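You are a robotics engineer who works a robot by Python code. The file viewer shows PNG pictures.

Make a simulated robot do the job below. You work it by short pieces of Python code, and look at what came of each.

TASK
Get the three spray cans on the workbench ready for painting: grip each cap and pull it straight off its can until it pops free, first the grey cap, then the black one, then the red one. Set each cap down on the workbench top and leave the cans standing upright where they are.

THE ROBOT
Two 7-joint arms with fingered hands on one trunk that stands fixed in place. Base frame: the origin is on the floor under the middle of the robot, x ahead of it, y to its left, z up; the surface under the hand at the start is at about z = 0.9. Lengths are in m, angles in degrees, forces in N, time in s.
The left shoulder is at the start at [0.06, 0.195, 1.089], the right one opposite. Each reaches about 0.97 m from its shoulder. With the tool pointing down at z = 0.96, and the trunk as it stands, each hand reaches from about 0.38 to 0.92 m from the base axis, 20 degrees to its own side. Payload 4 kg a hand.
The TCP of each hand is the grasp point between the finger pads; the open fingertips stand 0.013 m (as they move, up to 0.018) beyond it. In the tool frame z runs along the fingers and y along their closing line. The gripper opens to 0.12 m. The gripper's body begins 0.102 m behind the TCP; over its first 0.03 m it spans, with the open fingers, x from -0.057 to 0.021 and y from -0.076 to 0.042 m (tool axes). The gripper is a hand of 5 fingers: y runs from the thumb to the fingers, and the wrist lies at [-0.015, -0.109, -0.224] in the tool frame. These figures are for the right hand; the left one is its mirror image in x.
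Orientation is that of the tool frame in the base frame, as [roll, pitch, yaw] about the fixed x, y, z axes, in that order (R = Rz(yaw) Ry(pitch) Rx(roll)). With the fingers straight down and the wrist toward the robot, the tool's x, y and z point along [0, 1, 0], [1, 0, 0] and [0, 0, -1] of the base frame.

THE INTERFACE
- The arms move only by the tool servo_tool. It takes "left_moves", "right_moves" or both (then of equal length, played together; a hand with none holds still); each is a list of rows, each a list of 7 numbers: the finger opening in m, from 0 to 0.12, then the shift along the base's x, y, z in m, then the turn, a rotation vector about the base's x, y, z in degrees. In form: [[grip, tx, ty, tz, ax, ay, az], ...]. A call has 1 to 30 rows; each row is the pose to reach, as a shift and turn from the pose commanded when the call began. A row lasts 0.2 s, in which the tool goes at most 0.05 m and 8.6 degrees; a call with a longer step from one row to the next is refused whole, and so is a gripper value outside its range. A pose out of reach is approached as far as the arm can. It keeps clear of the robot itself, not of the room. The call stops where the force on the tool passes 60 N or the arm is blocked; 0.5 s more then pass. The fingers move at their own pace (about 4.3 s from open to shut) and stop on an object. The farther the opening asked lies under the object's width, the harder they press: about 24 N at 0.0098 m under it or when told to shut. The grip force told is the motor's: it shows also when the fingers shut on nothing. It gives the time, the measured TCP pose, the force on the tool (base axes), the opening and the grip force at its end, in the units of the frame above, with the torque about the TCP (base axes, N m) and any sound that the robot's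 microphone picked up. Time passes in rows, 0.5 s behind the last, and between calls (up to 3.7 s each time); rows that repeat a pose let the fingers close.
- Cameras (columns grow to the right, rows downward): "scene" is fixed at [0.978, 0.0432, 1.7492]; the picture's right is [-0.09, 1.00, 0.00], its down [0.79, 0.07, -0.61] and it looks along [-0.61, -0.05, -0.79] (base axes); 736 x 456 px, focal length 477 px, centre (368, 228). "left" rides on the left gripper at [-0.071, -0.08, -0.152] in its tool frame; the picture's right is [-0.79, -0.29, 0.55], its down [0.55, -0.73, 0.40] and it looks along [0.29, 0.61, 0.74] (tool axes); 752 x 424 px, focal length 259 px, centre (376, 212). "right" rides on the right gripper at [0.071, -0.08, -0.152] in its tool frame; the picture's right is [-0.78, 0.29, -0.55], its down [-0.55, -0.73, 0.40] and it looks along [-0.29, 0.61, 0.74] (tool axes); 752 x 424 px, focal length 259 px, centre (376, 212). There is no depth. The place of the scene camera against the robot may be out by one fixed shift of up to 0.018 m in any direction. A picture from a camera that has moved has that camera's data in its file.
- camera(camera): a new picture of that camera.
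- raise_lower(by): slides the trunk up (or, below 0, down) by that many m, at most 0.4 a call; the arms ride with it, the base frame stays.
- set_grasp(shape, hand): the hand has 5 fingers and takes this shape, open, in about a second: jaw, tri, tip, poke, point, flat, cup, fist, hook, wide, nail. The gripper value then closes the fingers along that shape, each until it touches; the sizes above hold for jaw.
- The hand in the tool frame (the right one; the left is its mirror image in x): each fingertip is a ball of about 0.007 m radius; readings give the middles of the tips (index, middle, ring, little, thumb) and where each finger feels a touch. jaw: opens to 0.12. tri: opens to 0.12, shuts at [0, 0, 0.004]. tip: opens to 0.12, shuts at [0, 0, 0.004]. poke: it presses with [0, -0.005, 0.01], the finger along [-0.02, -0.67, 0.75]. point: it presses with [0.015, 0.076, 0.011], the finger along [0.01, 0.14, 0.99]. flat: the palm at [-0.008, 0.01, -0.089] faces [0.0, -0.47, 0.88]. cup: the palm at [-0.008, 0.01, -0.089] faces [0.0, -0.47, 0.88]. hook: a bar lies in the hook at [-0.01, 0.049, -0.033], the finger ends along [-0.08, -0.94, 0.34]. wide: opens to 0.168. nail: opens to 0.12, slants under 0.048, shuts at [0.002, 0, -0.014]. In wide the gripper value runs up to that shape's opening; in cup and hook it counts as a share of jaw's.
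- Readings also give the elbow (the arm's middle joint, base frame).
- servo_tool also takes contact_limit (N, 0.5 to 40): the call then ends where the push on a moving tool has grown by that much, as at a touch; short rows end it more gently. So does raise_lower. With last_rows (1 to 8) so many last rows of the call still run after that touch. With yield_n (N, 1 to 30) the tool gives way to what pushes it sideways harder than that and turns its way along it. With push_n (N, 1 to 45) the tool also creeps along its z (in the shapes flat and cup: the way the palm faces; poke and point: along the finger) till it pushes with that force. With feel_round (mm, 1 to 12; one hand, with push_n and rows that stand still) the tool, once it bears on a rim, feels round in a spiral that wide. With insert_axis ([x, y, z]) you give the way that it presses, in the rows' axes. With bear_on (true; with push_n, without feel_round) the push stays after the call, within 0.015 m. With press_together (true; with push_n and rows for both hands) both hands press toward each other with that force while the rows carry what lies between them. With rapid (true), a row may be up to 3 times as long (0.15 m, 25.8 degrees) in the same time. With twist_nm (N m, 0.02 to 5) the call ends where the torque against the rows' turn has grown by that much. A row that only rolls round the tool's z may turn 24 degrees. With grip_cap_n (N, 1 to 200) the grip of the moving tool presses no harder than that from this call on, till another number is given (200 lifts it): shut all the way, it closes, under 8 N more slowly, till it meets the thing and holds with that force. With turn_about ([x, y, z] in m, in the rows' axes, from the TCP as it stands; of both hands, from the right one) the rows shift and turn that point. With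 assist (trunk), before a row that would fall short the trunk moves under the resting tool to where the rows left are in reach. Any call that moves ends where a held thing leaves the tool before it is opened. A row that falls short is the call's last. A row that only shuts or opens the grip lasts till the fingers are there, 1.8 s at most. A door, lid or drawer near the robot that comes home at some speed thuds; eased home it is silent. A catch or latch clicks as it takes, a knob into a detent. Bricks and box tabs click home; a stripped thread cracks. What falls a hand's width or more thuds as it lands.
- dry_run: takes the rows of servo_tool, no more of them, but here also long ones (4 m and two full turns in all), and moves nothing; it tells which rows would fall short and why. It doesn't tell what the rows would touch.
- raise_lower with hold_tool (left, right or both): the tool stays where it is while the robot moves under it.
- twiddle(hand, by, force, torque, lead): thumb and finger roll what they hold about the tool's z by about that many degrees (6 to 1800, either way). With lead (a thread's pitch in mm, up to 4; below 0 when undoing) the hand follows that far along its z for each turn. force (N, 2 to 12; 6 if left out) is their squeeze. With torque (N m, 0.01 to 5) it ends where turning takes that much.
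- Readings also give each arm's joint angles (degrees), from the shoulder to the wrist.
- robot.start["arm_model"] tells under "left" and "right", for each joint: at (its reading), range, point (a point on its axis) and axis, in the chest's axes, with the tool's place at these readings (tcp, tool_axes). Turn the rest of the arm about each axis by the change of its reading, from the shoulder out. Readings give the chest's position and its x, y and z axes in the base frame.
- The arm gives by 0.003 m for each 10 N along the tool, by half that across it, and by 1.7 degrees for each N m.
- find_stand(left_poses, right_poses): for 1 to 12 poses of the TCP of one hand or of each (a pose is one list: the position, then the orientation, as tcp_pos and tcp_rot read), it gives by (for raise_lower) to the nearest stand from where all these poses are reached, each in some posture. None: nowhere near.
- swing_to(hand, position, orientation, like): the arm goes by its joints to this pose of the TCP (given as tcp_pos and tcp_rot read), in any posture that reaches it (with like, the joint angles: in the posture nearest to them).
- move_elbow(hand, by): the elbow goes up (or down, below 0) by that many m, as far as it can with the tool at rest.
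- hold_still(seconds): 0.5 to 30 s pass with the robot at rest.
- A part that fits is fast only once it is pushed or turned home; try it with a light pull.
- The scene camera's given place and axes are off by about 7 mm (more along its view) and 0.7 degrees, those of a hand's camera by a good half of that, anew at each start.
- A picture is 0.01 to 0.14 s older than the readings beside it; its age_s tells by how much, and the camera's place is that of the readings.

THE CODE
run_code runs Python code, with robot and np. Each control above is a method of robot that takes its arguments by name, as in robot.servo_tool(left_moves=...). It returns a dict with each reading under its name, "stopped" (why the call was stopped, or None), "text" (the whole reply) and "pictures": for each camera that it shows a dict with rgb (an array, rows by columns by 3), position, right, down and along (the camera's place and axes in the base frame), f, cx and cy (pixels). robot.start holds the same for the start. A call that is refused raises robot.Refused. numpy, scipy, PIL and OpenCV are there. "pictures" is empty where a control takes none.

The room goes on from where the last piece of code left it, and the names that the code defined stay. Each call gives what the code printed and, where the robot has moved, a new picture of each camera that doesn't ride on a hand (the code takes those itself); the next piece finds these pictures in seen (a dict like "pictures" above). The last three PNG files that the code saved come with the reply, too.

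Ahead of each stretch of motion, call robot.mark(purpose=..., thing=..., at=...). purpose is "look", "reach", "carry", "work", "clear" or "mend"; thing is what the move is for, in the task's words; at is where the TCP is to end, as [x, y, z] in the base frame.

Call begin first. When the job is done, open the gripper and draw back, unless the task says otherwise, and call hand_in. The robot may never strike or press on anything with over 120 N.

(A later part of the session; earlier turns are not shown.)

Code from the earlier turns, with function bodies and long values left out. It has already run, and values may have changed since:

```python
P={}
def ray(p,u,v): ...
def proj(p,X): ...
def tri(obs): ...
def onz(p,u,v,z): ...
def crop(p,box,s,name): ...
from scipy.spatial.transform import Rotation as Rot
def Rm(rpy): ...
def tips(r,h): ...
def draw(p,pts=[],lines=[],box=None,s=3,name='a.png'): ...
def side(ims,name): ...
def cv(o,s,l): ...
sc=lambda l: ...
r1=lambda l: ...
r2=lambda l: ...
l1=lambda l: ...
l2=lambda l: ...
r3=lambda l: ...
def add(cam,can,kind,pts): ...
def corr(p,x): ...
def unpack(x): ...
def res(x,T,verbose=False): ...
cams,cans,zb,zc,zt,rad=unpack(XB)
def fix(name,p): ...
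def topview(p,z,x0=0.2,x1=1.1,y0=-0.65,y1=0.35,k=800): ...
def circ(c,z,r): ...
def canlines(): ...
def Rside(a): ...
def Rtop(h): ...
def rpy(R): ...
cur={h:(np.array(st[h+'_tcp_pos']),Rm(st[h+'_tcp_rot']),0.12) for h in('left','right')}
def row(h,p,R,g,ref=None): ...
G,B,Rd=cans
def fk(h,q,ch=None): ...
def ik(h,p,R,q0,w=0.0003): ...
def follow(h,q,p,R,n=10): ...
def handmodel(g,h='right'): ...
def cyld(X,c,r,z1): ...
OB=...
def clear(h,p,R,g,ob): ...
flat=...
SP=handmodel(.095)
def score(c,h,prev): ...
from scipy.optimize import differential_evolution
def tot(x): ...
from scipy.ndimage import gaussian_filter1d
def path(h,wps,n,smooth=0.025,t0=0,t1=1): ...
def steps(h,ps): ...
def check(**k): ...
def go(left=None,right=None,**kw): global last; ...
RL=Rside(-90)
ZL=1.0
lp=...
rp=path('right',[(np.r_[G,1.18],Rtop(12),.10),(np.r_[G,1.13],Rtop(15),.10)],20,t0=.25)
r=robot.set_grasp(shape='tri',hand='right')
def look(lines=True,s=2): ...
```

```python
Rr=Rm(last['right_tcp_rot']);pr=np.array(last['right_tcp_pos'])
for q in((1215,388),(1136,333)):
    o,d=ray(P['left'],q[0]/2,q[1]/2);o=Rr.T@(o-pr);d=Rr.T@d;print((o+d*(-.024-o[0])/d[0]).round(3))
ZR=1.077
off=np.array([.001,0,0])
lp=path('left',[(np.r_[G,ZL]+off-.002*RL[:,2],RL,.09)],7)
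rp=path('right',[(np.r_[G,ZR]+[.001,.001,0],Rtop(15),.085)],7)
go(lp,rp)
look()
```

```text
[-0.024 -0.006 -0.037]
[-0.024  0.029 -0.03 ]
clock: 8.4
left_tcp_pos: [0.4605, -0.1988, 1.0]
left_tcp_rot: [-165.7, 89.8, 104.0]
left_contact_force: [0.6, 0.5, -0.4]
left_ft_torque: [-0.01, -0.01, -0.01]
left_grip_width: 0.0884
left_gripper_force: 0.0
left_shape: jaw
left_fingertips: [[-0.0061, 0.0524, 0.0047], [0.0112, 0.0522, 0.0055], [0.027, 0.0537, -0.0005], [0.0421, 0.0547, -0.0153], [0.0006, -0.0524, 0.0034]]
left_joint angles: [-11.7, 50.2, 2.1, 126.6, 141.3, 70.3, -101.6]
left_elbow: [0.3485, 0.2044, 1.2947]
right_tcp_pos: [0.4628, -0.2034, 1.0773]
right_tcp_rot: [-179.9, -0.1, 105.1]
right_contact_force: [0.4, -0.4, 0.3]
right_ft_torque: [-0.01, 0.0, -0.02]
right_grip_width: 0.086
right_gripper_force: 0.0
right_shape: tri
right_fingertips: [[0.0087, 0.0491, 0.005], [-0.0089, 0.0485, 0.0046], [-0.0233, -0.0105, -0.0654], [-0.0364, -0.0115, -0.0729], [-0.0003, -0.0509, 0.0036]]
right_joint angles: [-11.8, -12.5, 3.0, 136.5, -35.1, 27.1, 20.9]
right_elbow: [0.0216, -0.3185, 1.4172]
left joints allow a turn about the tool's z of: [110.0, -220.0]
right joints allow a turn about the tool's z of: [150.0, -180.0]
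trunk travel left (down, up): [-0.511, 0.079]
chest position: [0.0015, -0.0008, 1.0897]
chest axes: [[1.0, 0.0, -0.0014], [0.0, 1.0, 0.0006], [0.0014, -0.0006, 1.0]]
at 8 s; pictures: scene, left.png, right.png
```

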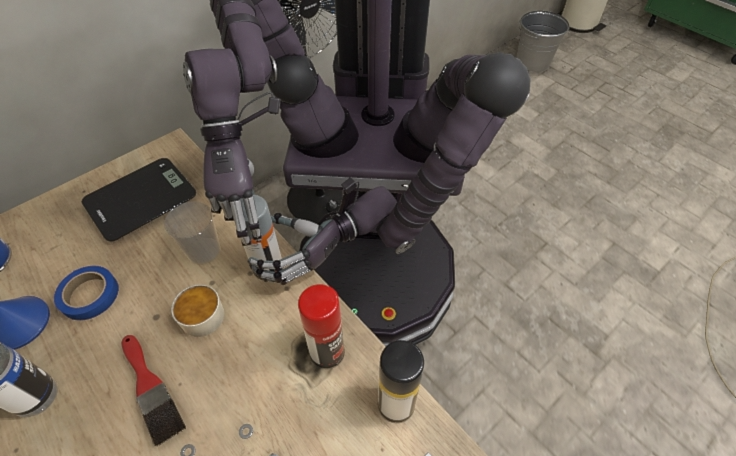

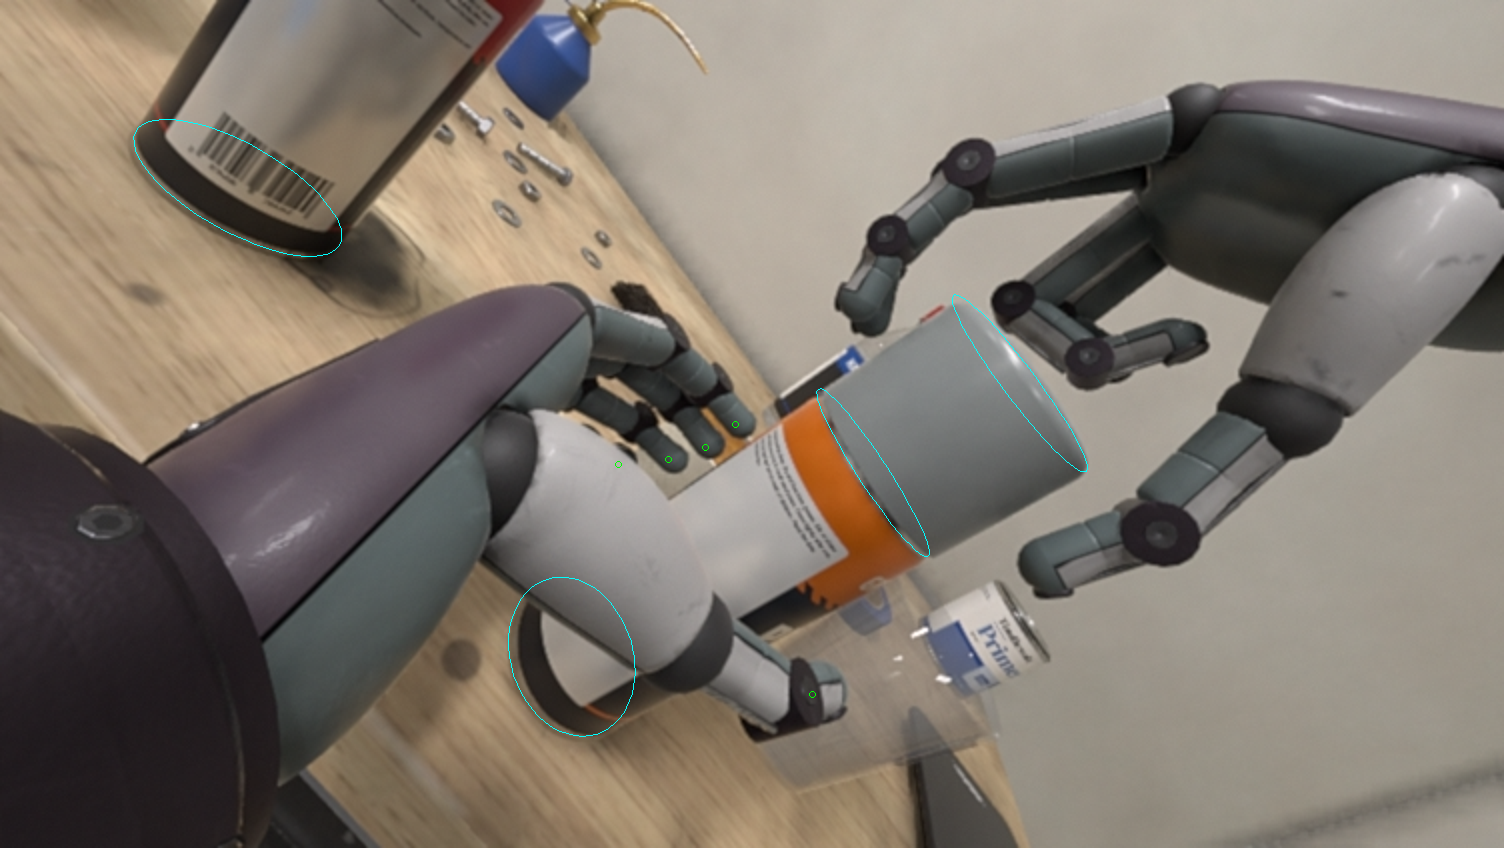

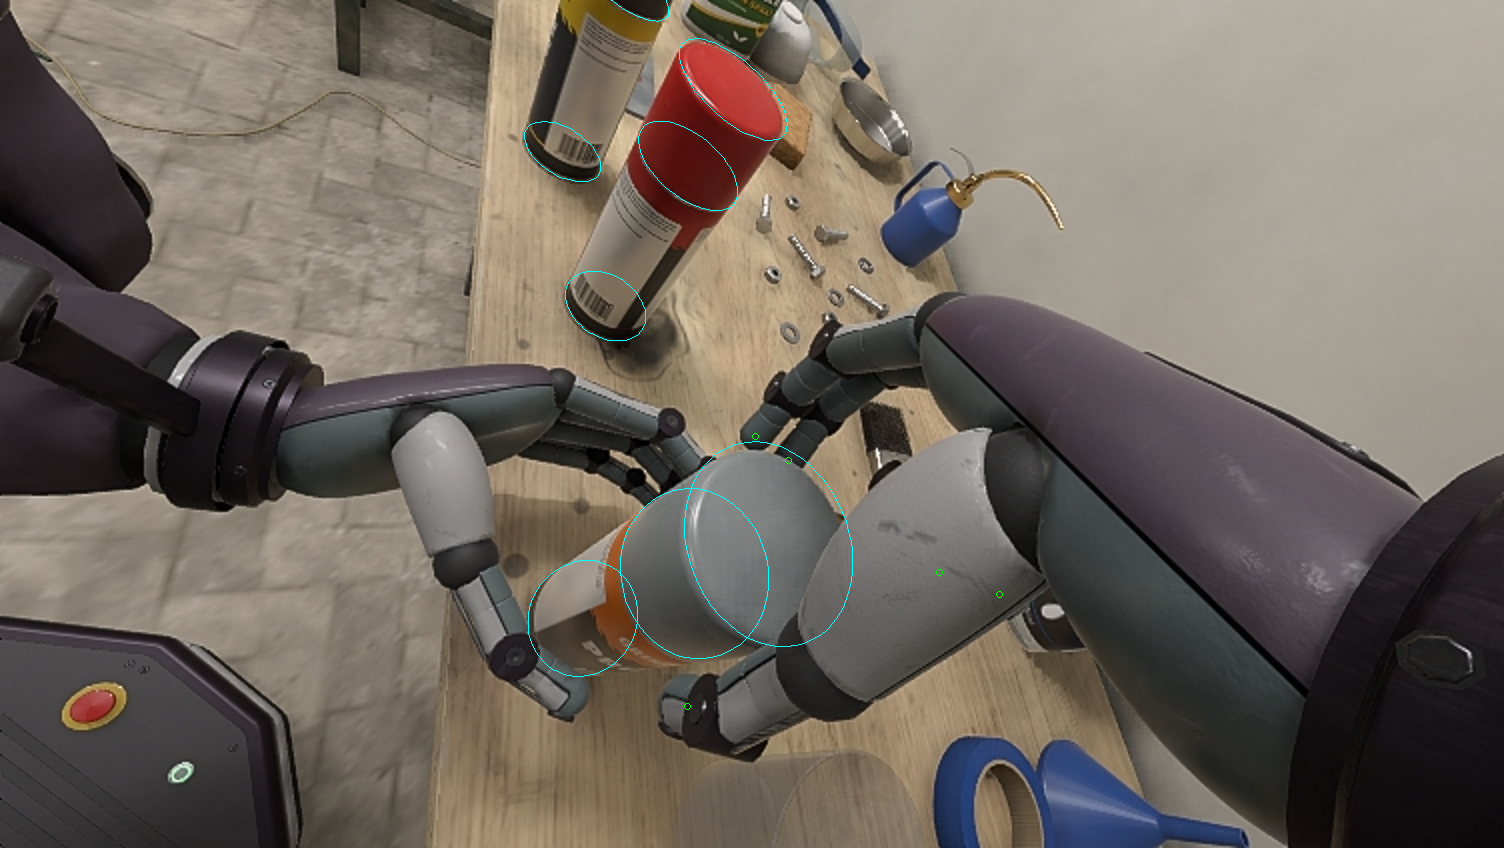

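```python
def hold(h,g,n=1): return [(cur[h][0],cur[h][1],g)]*n
go(hold('left',.045,3),hold('right',.085,1)+hold('right',.045,2))
look()
```

```text
clock: 10.9
left_tcp_pos: [0.4604, -0.1992, 1.0001]
left_tcp_rot: [170.7, 89.7, 80.5]
left_contact_force: [-1.3, -0.9, -0.2]
left_mean force: [-1.12, -0.23, 0.16]
left_ft_torque: [0.01, -0.04, 0.0]
left_grip_width: 0.0575
left_gripper_force: 23.4
left_shape: jaw
left_fingertips: [[-0.0062, 0.037, 0.0056], [0.0108, 0.037, 0.0052], [0.0273, 0.0369, 0.0004], [0.0421, 0.0352, -0.0153], [-0.0003, -0.0382, 0.0042]]
left_touch: [[-0.0061, 0.0317, 0.004], [0.0113, 0.032, 0.0041], [0.0268, 0.032, 0.0002], -, [0.0005, -0.0332, 0.0057]]
left_joint angles: [-11.8, 50.2, 2.1, 126.6, 141.4, 70.3, -101.7]
left_elbow: [0.3493, 0.2035, 1.2967]
right_tcp_pos: [0.4627, -0.2031, 1.0771]
right_tcp_rot: [-179.9, -0.1, 105.0]
right_contact_force: [1.0, -0.1, 0.0]
right_mean force: [0.21, 0.06, 0.0]
right_ft_torque: [0.02, 0.01, -0.01]
right_grip_width: 0.0563
right_gripper_force: 24.5
right_shape: tri
right_fingertips: [[0.0089, 0.0354, 0.0036], [-0.0093, 0.0356, 0.0047], [-0.0247, -0.0077, -0.0752], [-0.037, -0.0085, -0.0825], [0.0001, -0.0378, 0.0036]]
right_touch: [[0.0074, 0.0305, 0.005], [-0.0078, 0.0308, 0.0044], -, -, [0.0001, -0.0332, 0.0043]]
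right_joint angles: [-11.7, -12.4, 3.1, 136.5, -35.2, 27.1, 21.0]
right_elbow: [0.0216, -0.3185, 1.4172]
left joints allow a turn about the tool's z of: [110.0, -220.0]
right joints allow a turn about the tool's z of: [150.0, -180.0]
trunk travel left (down, up): [-0.511, 0.079]
chest position: [0.0014, -0.0009, 1.0897]
chest axes: [[1.0, 0.0, -0.0013], [0.0, 1.0, 0.0006], [0.0013, -0.0006, 1.0]]
at 11 s; pictures: scene, left.png, right.png
```

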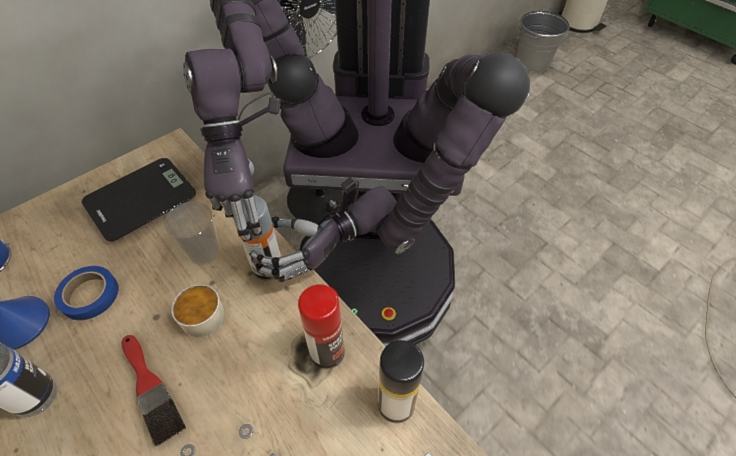

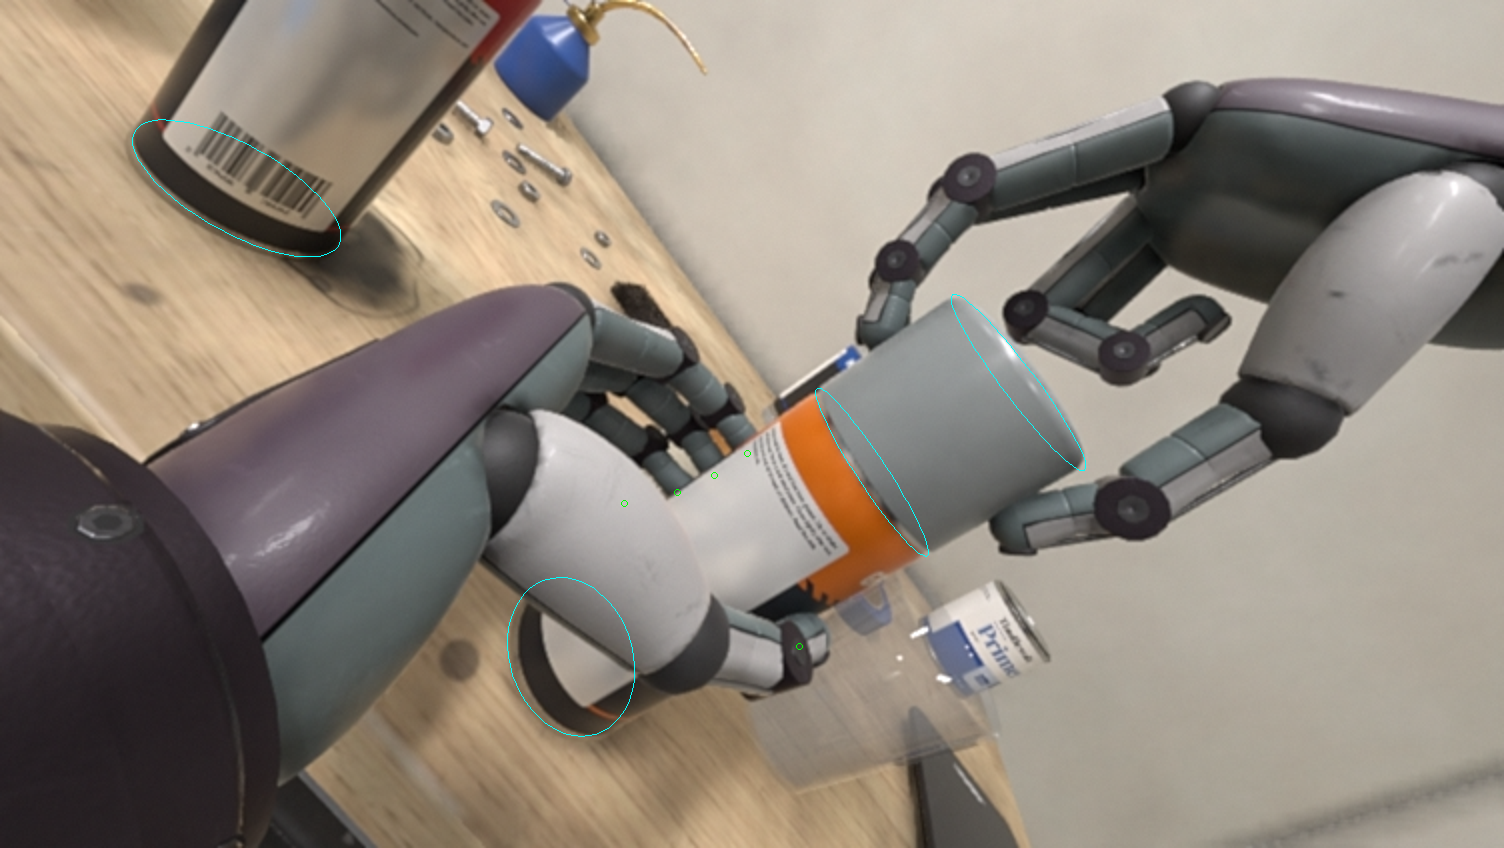

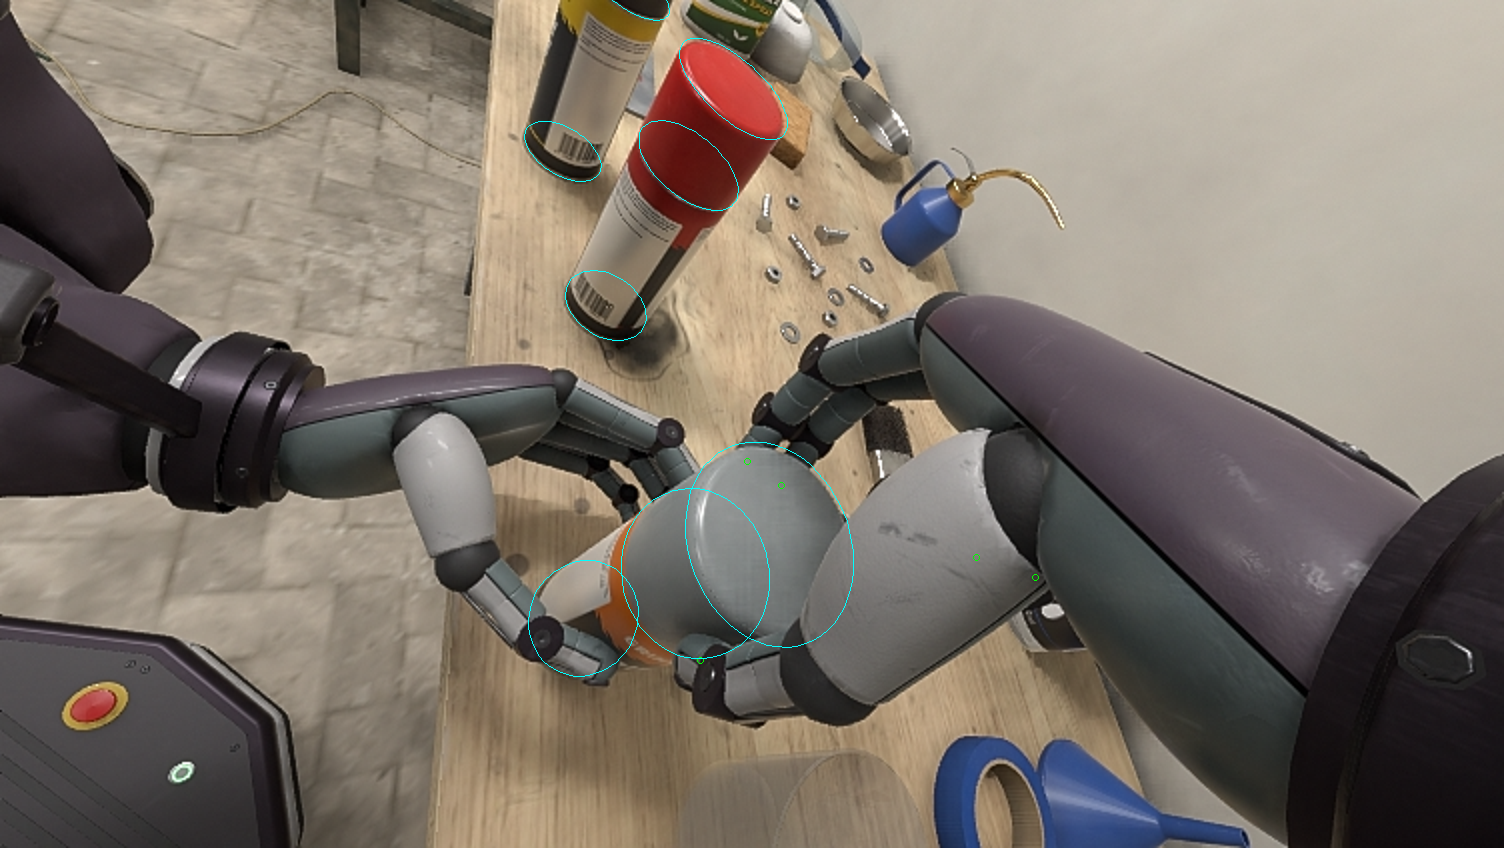

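```python
def vert(h,dzs,g=None): return [(cur[h][0]+[0,0,d],cur[h][1],cur[h][2] if g is None else g) for d in dzs]
robot.mark(purpose='work',thing='grey cap',at=[float(G[0]),float(G[1]),1.102])
go(vert('left',[-.001]+[-.002]*9),vert('right',np.linspace(.0025,.025,10)))
look()
```

```text
clock: 13.7
left_tcp_pos: [0.4604, -0.1993, 0.9997]
left_tcp_rot: [166.2, 89.8, 75.9]
left_contact_force: [-1.9, -1.2, 4.2]
left_ft_torque: [0.03, -0.06, 0.01]
left_grip_width: 0.0572
left_gripper_force: 23.7
left_shape: jaw
left_fingertips: [[-0.0067, 0.0361, 0.0047], [0.0108, 0.037, 0.0052], [0.0273, 0.0369, 0.0004], [0.0421, 0.0352, -0.0153], [-0.0005, -0.0375, 0.0041]]
left_touch: [[-0.0064, 0.0327, 0.0038], [0.0117, 0.0327, 0.0036], [0.0274, 0.0328, 0.001], -, [0.0, -0.0341, 0.0037]]
left_joint angles: [-11.7, 50.3, 2.1, 126.4, 141.3, 70.4, -101.6]
left_elbow: [0.3481, 0.2058, 1.2947]
right_tcp_pos: [0.4607, -0.2015, 1.1014]
right_tcp_rot: [-179.9, -0.1, 105.1]
right_contact_force: [0.1, 0.3, -0.2]
right_ft_torque: [-0.01, -0.01, 0.02]
right_grip_width: 0.0545
right_gripper_force: 24.0
right_shape: tri
right_fingertips: [[0.0091, 0.0336, 0.0054], [-0.0084, 0.0345, 0.005], [-0.0253, -0.0062, -0.0781], [-0.0375, -0.0075, -0.0843], [0.0001, -0.0378, 0.0036]]
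right_touch: [[0.0079, 0.0296, 0.0054], [-0.0077, 0.0307, 0.0048], -, -, [0.0004, -0.0329, 0.0033]]
right_joint angles: [-13.5, -13.7, 3.2, 133.3, -32.1, 31.7, 18.7]
right_elbow: [0.0123, -0.3207, 1.4153]
left joints allow a turn about the tool's z of: [110.0, -220.0]
right joints allow a turn about the tool's z of: [150.0, -180.0]
trunk travel left (down, up): [-0.511, 0.079]
chest position: [0.0013, -0.0004, 1.0894]
chest axes: [[1.0, 0.0, -0.0011], [0.0, 1.0, 0.0006], [0.0011, -0.0006, 1.0]]
heard: pop
at 14 s; pictures: scene, left.png, right.png
```

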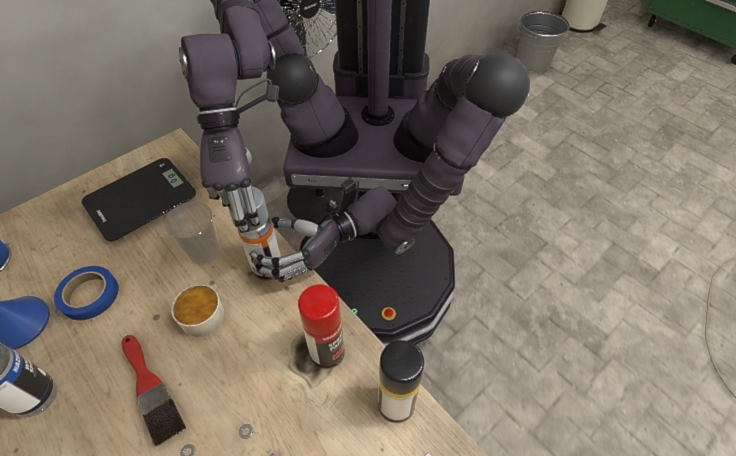

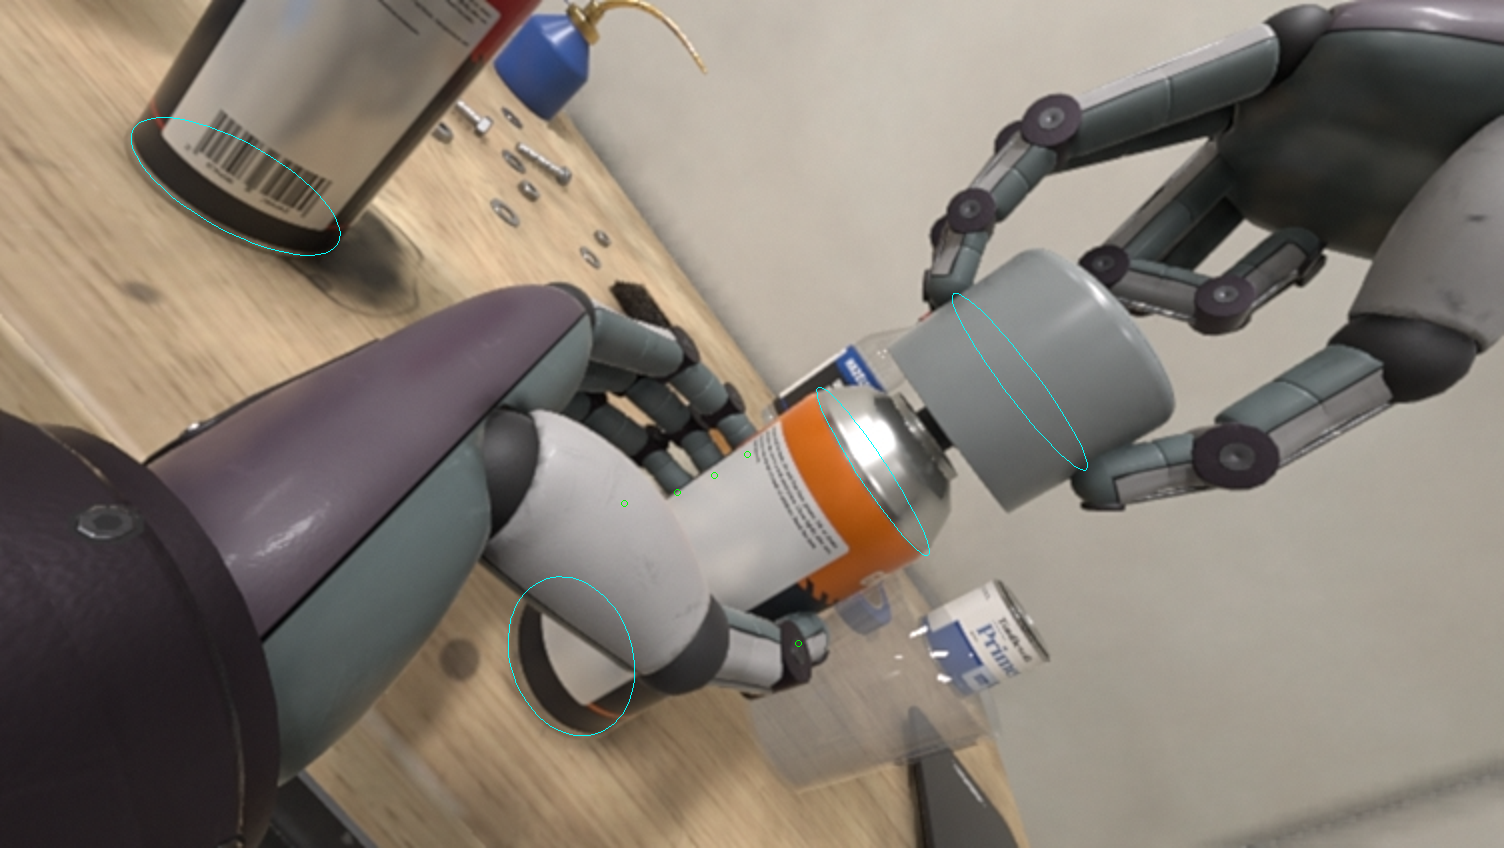

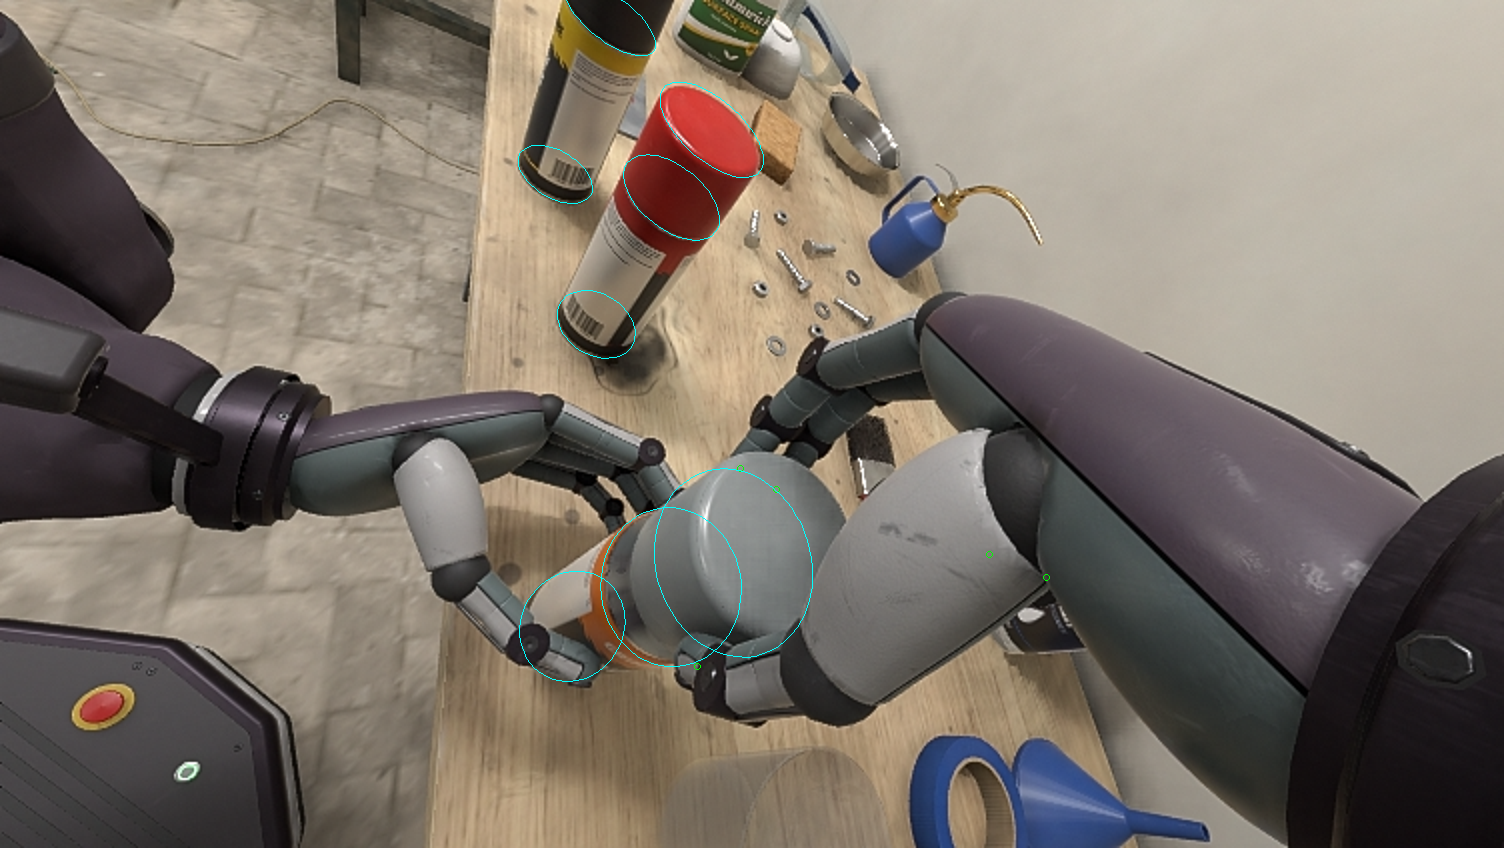

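```python
PG=np.array([.651,-.16]);RG=Rtop(26)
RB=Rside(-50)
sv=cur['left']
l0=vert('left',[.0015]*6,.105)
cur['left']=l0[-1]
l1_=path('left',[(np.array([.4625,-.10,ZL]),RL,.105),(np.array([.49,.05,ZL+.01]),Rside(-75),.105),(np.r_[B,ZL]-.135*RB[:,2],Rside(-52),.105),(np.r_[B,ZL]-.07*RB[:,2],RB,.105)],19,smooth=.03)
cur['left']=sv
lp=l0+l1_
rp=path('right',[(np.r_[cur['right'][0][:2],1.16],Rtop(15),.045),(np.array([.60,-.175,1.14]),Rtop(24),.045),(np.r_[PG,1.05],RG,.045),(np.r_[PG,.943],RG,.045)],25,smooth=.018)
check(left=lp,right=rp)
print(np.array([p[0] for p in rp]).round(3))
```

```text
left steps (np.float64(0.036), np.float64(4.2)) {'grey': 0.01, 'black': 0.044, 'red': 0.055, 'cup': 0.066, 'clear': 0.087, 'bottle': 0.373}
right steps (np.float64(0.022), np.float64(1.4)) {'grey': -0.012, 'black': 0.16, 'red': 0.04, 'cup': 0.077, 'clear': 0.106, 'bottle': 0.302}
hands 0.075
every row is in reach
[[ 0.463 -0.202  1.104]
 [ 0.463 -0.202  1.111]
 [ 0.463 -0.202  1.122]
 [ 0.463 -0.201  1.137]
 [ 0.469 -0.2    1.151]
 [ 0.483 -0.198  1.156]
 [ 0.503 -0.194  1.154]
 [ 0.525 -0.19   1.151]
 [ 0.546 -0.185  1.148]
 [ 0.567 -0.181  1.145]
 [ 0.587 -0.177  1.14 ]
 [ 0.603 -0.174  1.129]
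 [ 0.616 -0.17   1.112]
 [ 0.626 -0.167  1.094]
 [ 0.637 -0.164  1.075]
 [ 0.646 -0.162  1.055]
 [ 0.65  -0.16   1.035]
 [ 0.651 -0.16   1.013]
 [ 0.651 -0.16   0.995]
 [ 0.651 -0.16   0.979]
 [ 0.651 -0.16   0.966]
 [ 0.651 -0.16   0.956]
 [ 0.651 -0.16   0.948]
 [ 0.651 -0.16   0.944]
 [ 0.651 -0.16   0.943]]
at 14 s; pictures: scene
```

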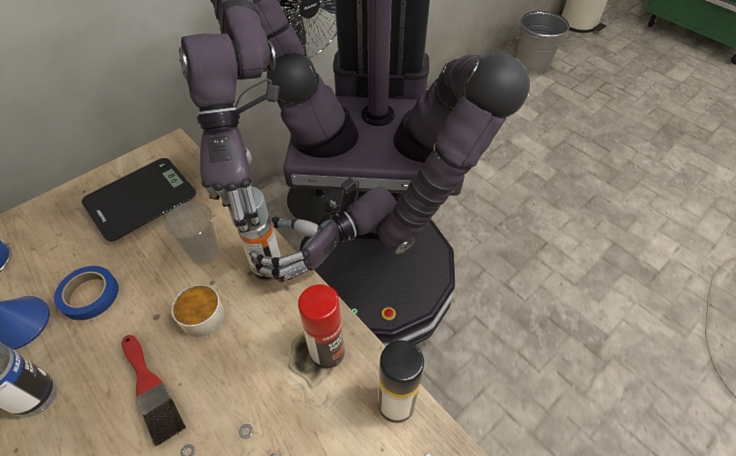

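```python
robot.mark(purpose='carry',thing='grey cap',at=[float(PG[0]),float(PG[1]),.933])
r=go(lp,rp)
if not r['stopped']:
    go(right=vert('right',[-.004,-.007,-.009,-.011,-.013,-.015,-.017]),contact_limit=3)
look(False)
```

```text
clock: 19.2
left_tcp_pos: [0.6781, 0.1318, 0.9995]
left_tcp_rot: [-66.4, 89.7, -116.6]
left_contact_force: [-0.4, 0.2, 1.0]
left_ft_torque: [0.0, 0.01, -0.01]
left_grip_width: 0.1062
left_gripper_force: 0.0
left_shape: jaw
left_fingertips: [[-0.0053, 0.0581, 0.0046], [0.0108, 0.0585, 0.0043], [0.0263, 0.0598, -0.0005], [0.0425, 0.0617, -0.015], [0.0003, -0.0608, 0.0043]]
left_joint angles: [8.5, 40.0, -11.1, 117.6, 147.9, 69.3, -91.2]
left_elbow: [0.3137, 0.3218, 1.3046]
right_tcp_pos: [0.6505, -0.1586, 0.9428]
right_tcp_rot: [179.9, 0.0, 115.9]
right_contact_force: [0.1, -0.1, -0.4]
right_ft_torque: [0.02, 0.0, 0.01]
right_grip_width: 0.0549
right_gripper_force: 22.8
right_shape: tri
right_fingertips: [[0.0091, 0.0336, 0.0054], [-0.0084, 0.0345, 0.005], [-0.0253, -0.0062, -0.0781], [-0.0375, -0.0075, -0.0843], [0.0015, -0.0382, 0.0044]]
right_touch: [[0.0079, 0.03, 0.0046], [-0.0083, 0.0308, 0.0044], -, -, [0.0, -0.0333, 0.0035]]
right_joint angles: [-10.1, 28.6, -3.3, 106.6, -18.1, 12.9, -7.9]
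right_elbow: [0.26, -0.2639, 1.3747]
left joints allow a turn about the tool's z of: [120.0, -50.0]
right joints allow a turn about the tool's z of: [180.0, -140.0]
trunk travel left (down, up): [-0.511, 0.079]
chest position: [0.0026, 0.0003, 1.0878]
chest axes: [[1.0, 0.0, -0.0023], [0.0, 1.0, -0.0002], [0.0023, 0.0002, 1.0]]
clock: 21.4
left_tcp_pos: [0.6781, 0.1321, 0.9995]
left_tcp_rot: [-66.4, 89.7, -116.6]
left_contact_force: [-0.5, -0.1, -0.2]
left_ft_torque: [0.01, -0.01, 0.04]
left_grip_width: 0.1062
left_gripper_force: 0.1
left_shape: jaw
left_fingertips: [[-0.0053, 0.0581, 0.0046], [0.0108, 0.0585, 0.0043], [0.0263, 0.0598, -0.0005], [0.0425, 0.0617, -0.015], [0.0003, -0.0608, 0.0043]]
left_joint angles: [8.6, 40.0, -11.1, 117.6, 147.9, 69.2, -91.2]
left_elbow: [0.3137, 0.3218, 1.3046]
right_tcp_pos: [0.6497, -0.1604, 0.9311]
right_tcp_rot: [179.9, 0.0, 115.9]
right_contact_force: [-0.2, -0.4, 0.8]
right_ft_torque: [0.0, -0.03, 0.0]
right_grip_width: 0.0549
right_gripper_force: 23.8
right_shape: tri
right_fingertips: [[0.0091, 0.0336, 0.0054], [-0.0088, 0.035, 0.0043], [-0.0253, -0.0062, -0.0781], [-0.0375, -0.0075, -0.0843], [0.0015, -0.0382, 0.0044]]
right_touch: [[0.0069, 0.03, 0.0049], [-0.0079, 0.0308, 0.0044], -, -, [-0.0003, -0.0327, 0.0046]]
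right_joint angles: [-9.8, 29.8, -3.6, 107.0, -18.1, 11.1, -8.1]
right_elbow: [0.2666, -0.2611, 1.3726]
right joints allow a turn about the tool's z of: [180.0, -180.0]
trunk travel left (down, up): [-0.512, 0.078]
chest position: [0.0025, 0.0002, 1.0877]
chest axes: [[1.0, 0.0, -0.0022], [0.0, 1.0, -0.0002], [0.0022, 0.0002, 1.0]]
stopped in row 7 (right hand): the force on the tool changed by as much as was asked; the commanded pose now lies on the row's line, as far along as the tool got
at 21 s; pictures: scene, left.png, right.png
```

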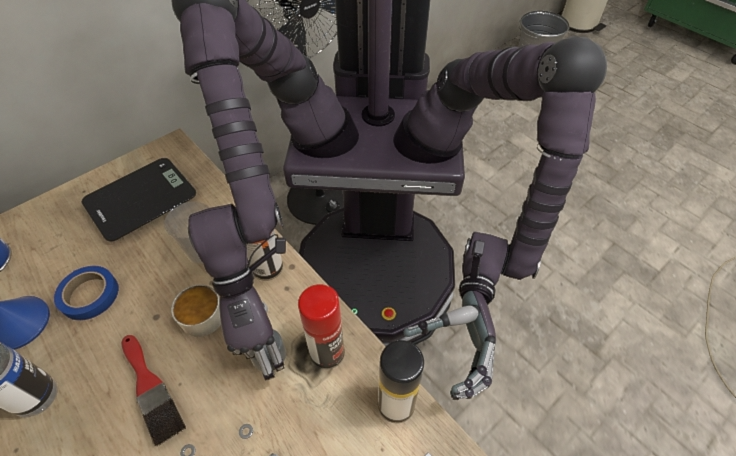

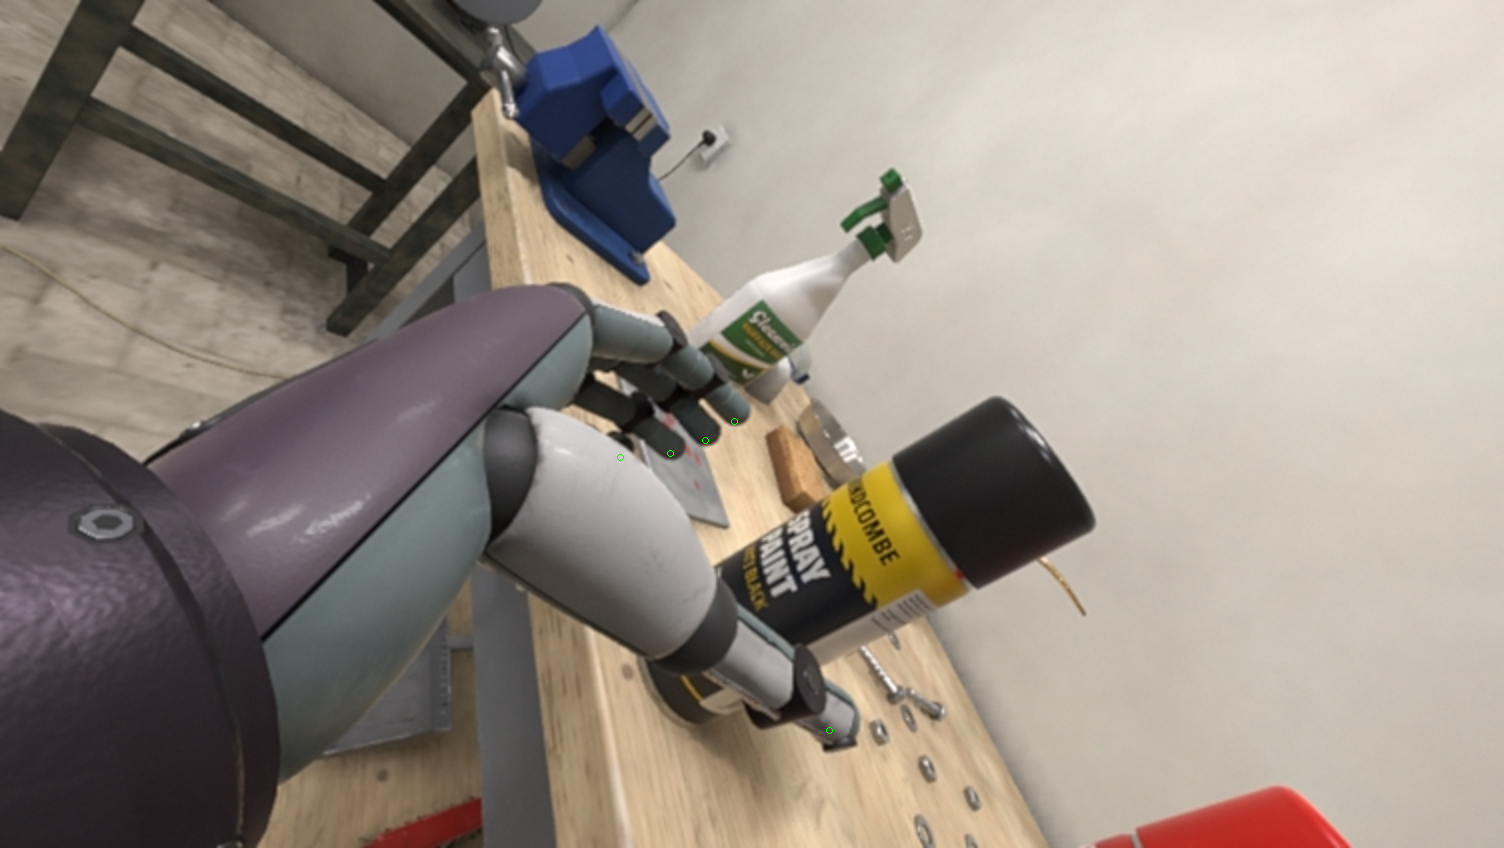

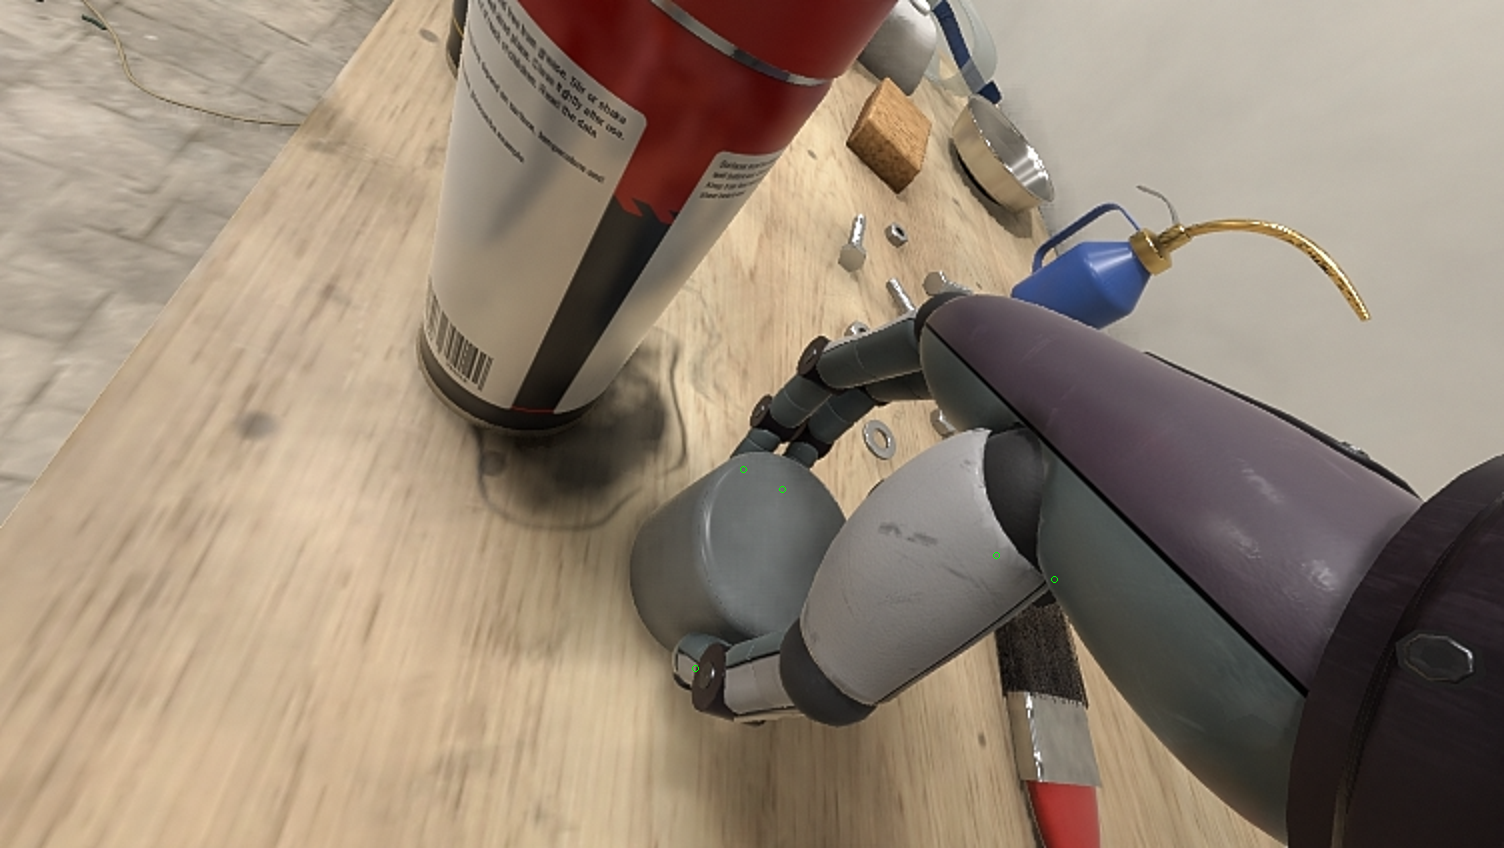

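```python
cur['right']=(np.r_[PG,.931],RG,.045)
draw(P['left'],lines=[circ(B,z,rad) for z in(zb,zc,zt)],box=(300,170,580,390),s=4,name='a.png')
HB=35
def chain(h,first,wps,n,**k):
    sv=cur[h];cur[h]=first[-1];o=path(h,wps,n,**k);cur[h]=sv;return o
op=hold('right',.09,1)
rp=chain('right',op,[(np.r_[PG,1.08],RG,.09),(np.array([.675,-.135,1.165]),RG,.09),(np.r_[B,1.165]+[.001,0,0],Rtop(HB),.09),(np.r_[B,ZR]+[.001,0,0],Rtop(HB),.09)],24,smooth=.016)
lp=path('left',[(np.r_[B,ZL]+[.002,-.0005,0]-.002*RB[:,2],RB,.09)],24,t0=.35,t1=.8)
check(left=lp,right=rp)
print(np.array([p[0] for p in rp]).round(3))
for c,h in(((.84,.005),55),((.85,.01),59),((.83,0),60)):
    print(robot.dry_run(right_moves=[row('right',*rp[i]) for i in(8,14,23)]+[row('right',np.r_[c,1.14],Rtop(h),.05),row('right',np.r_[c,.93],Rtop(h),.05)])['text'].split('\n')[0],clear('right',np.r_[c,.931],Rtop(h),.09,OB))
q=np.array(last['right_joint angles'])
for p,R in((rp[10][0],rp[10][1]),rp[-1][:2],(np.array([.84,.005,1.14]),Rtop(55)),(np.array([.84,.005,.931]),Rtop(55))):
    q,e=follow('right',q,p,R);print(q.round(),e.round(4),fk('right',q)[2][3:].round(3).tolist())
```

```text
left steps (np.float64(0.009), np.float64(0.0)) {'grey': 0.289, 'black': 0.005, 'red': 0.063, 'cup': 0.311, 'clear': 0.404, 'bottle': 0.558}
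right steps (np.float64(0.03), np.float64(1.3)) {'grey': 0.039, 'black': 0.002, 'red': 0.042, 'cup': 0.07, 'clear': 0.132, 'bottle': 0.302}
hands 0.042
every row is in reach
[[ 0.651 -0.16   0.935]
 [ 0.651 -0.16   0.944]
 [ 0.651 -0.16   0.961]
 [ 0.651 -0.16   0.983]
 [ 0.651 -0.16   1.012]
 [ 0.651 -0.16   1.042]
 [ 0.652 -0.159  1.072]
 [ 0.657 -0.154  1.101]
 [ 0.665 -0.145  1.129]
 [ 0.673 -0.135  1.155]
 [ 0.68  -0.113  1.164]
 [ 0.687 -0.084  1.165]
 [ 0.695 -0.054  1.165]
 [ 0.702 -0.025  1.165]
 [ 0.709  0.005  1.165]
 [ 0.716  0.035  1.165]
 [ 0.723  0.062  1.163]
 [ 0.726  0.076  1.15 ]
 [ 0.726  0.077  1.128]
 [ 0.726  0.077  1.11 ]
 [ 0.726  0.077  1.095]
 [ 0.726  0.077  1.085]
 [ 0.726  0.077  1.079]
 [ 0.726  0.077  1.077]]
right hand would fall short: row 4, 5 (row 4: the arm is stretched; short by 0.067 m and 9.0 degrees; no clear posture reaches the last pose from here; it does with the tool turned by [25.0, -17.0, 0.0] degrees about the base axes; with assist the robot looks for a place from which the rows are in reach) {'grey': 0.255, 'black': 0.04, 'red': 0.027, 'cup': 0.269, 'clear': 0.359, 'bottle': 0.384}
right hand would fall short: row 4, 5 (row 4: the arm is stretched; short by 0.077 m and 12.0 degrees; no clear posture reaches the last pose from here; it does with the tool turned by [7.0, -29.0, 0.0] degrees about the base axes; with assist the robot looks for a place from which the rows are in reach) {'grey': 0.263, 'black': 0.044, 'red': 0.038, 'cup': 0.28, 'clear': 0.368, 'bottle': 0.387}
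right hand would fall short: row 4, 5 (row 4: the arm is stretched; short by 0.063 m and 11.0 degrees; no clear posture reaches the last pose from here; it does with the tool turned by [8.0, -29.0, 0.0] degrees about the base axes; with assist the robot looks for a place from which the rows are in reach) {'grey': 0.24, 'black': 0.053, 'red': 0.017, 'cup': 0.263, 'clear': 0.347, 'bottle': 0.375}
[-17.  25.   4.  79. -18.  47.  -4.] 0.0001 [[0.234, -0.248, 1.394], [0.346, -0.213, 1.417], [0.59, -0.175, 1.388], [0.628, -0.156, 1.332]]
[-26.  48.   6.  65. -23.  42.   3.] 0.0 [[0.315, -0.146, 1.332], [0.418, -0.087, 1.344], [0.646, 0.003, 1.301], [0.681, 0.027, 1.245]]
[ -8.  74.  93.  22. -90.  74. -28.] 0.1983 [[0.389, -0.149, 1.213], [0.501, -0.138, 1.253], [0.731, -0.101, 1.342], [0.765, -0.066, 1.291]]
[ -3.  88.  92.  22. -90.  67. -34.] 0.0538 [[0.41, -0.146, 1.12], [0.528, -0.133, 1.129], [0.773, -0.094, 1.151], [0.8, -0.06, 1.097]]
at 21 s; pictures: scene, a.png
```

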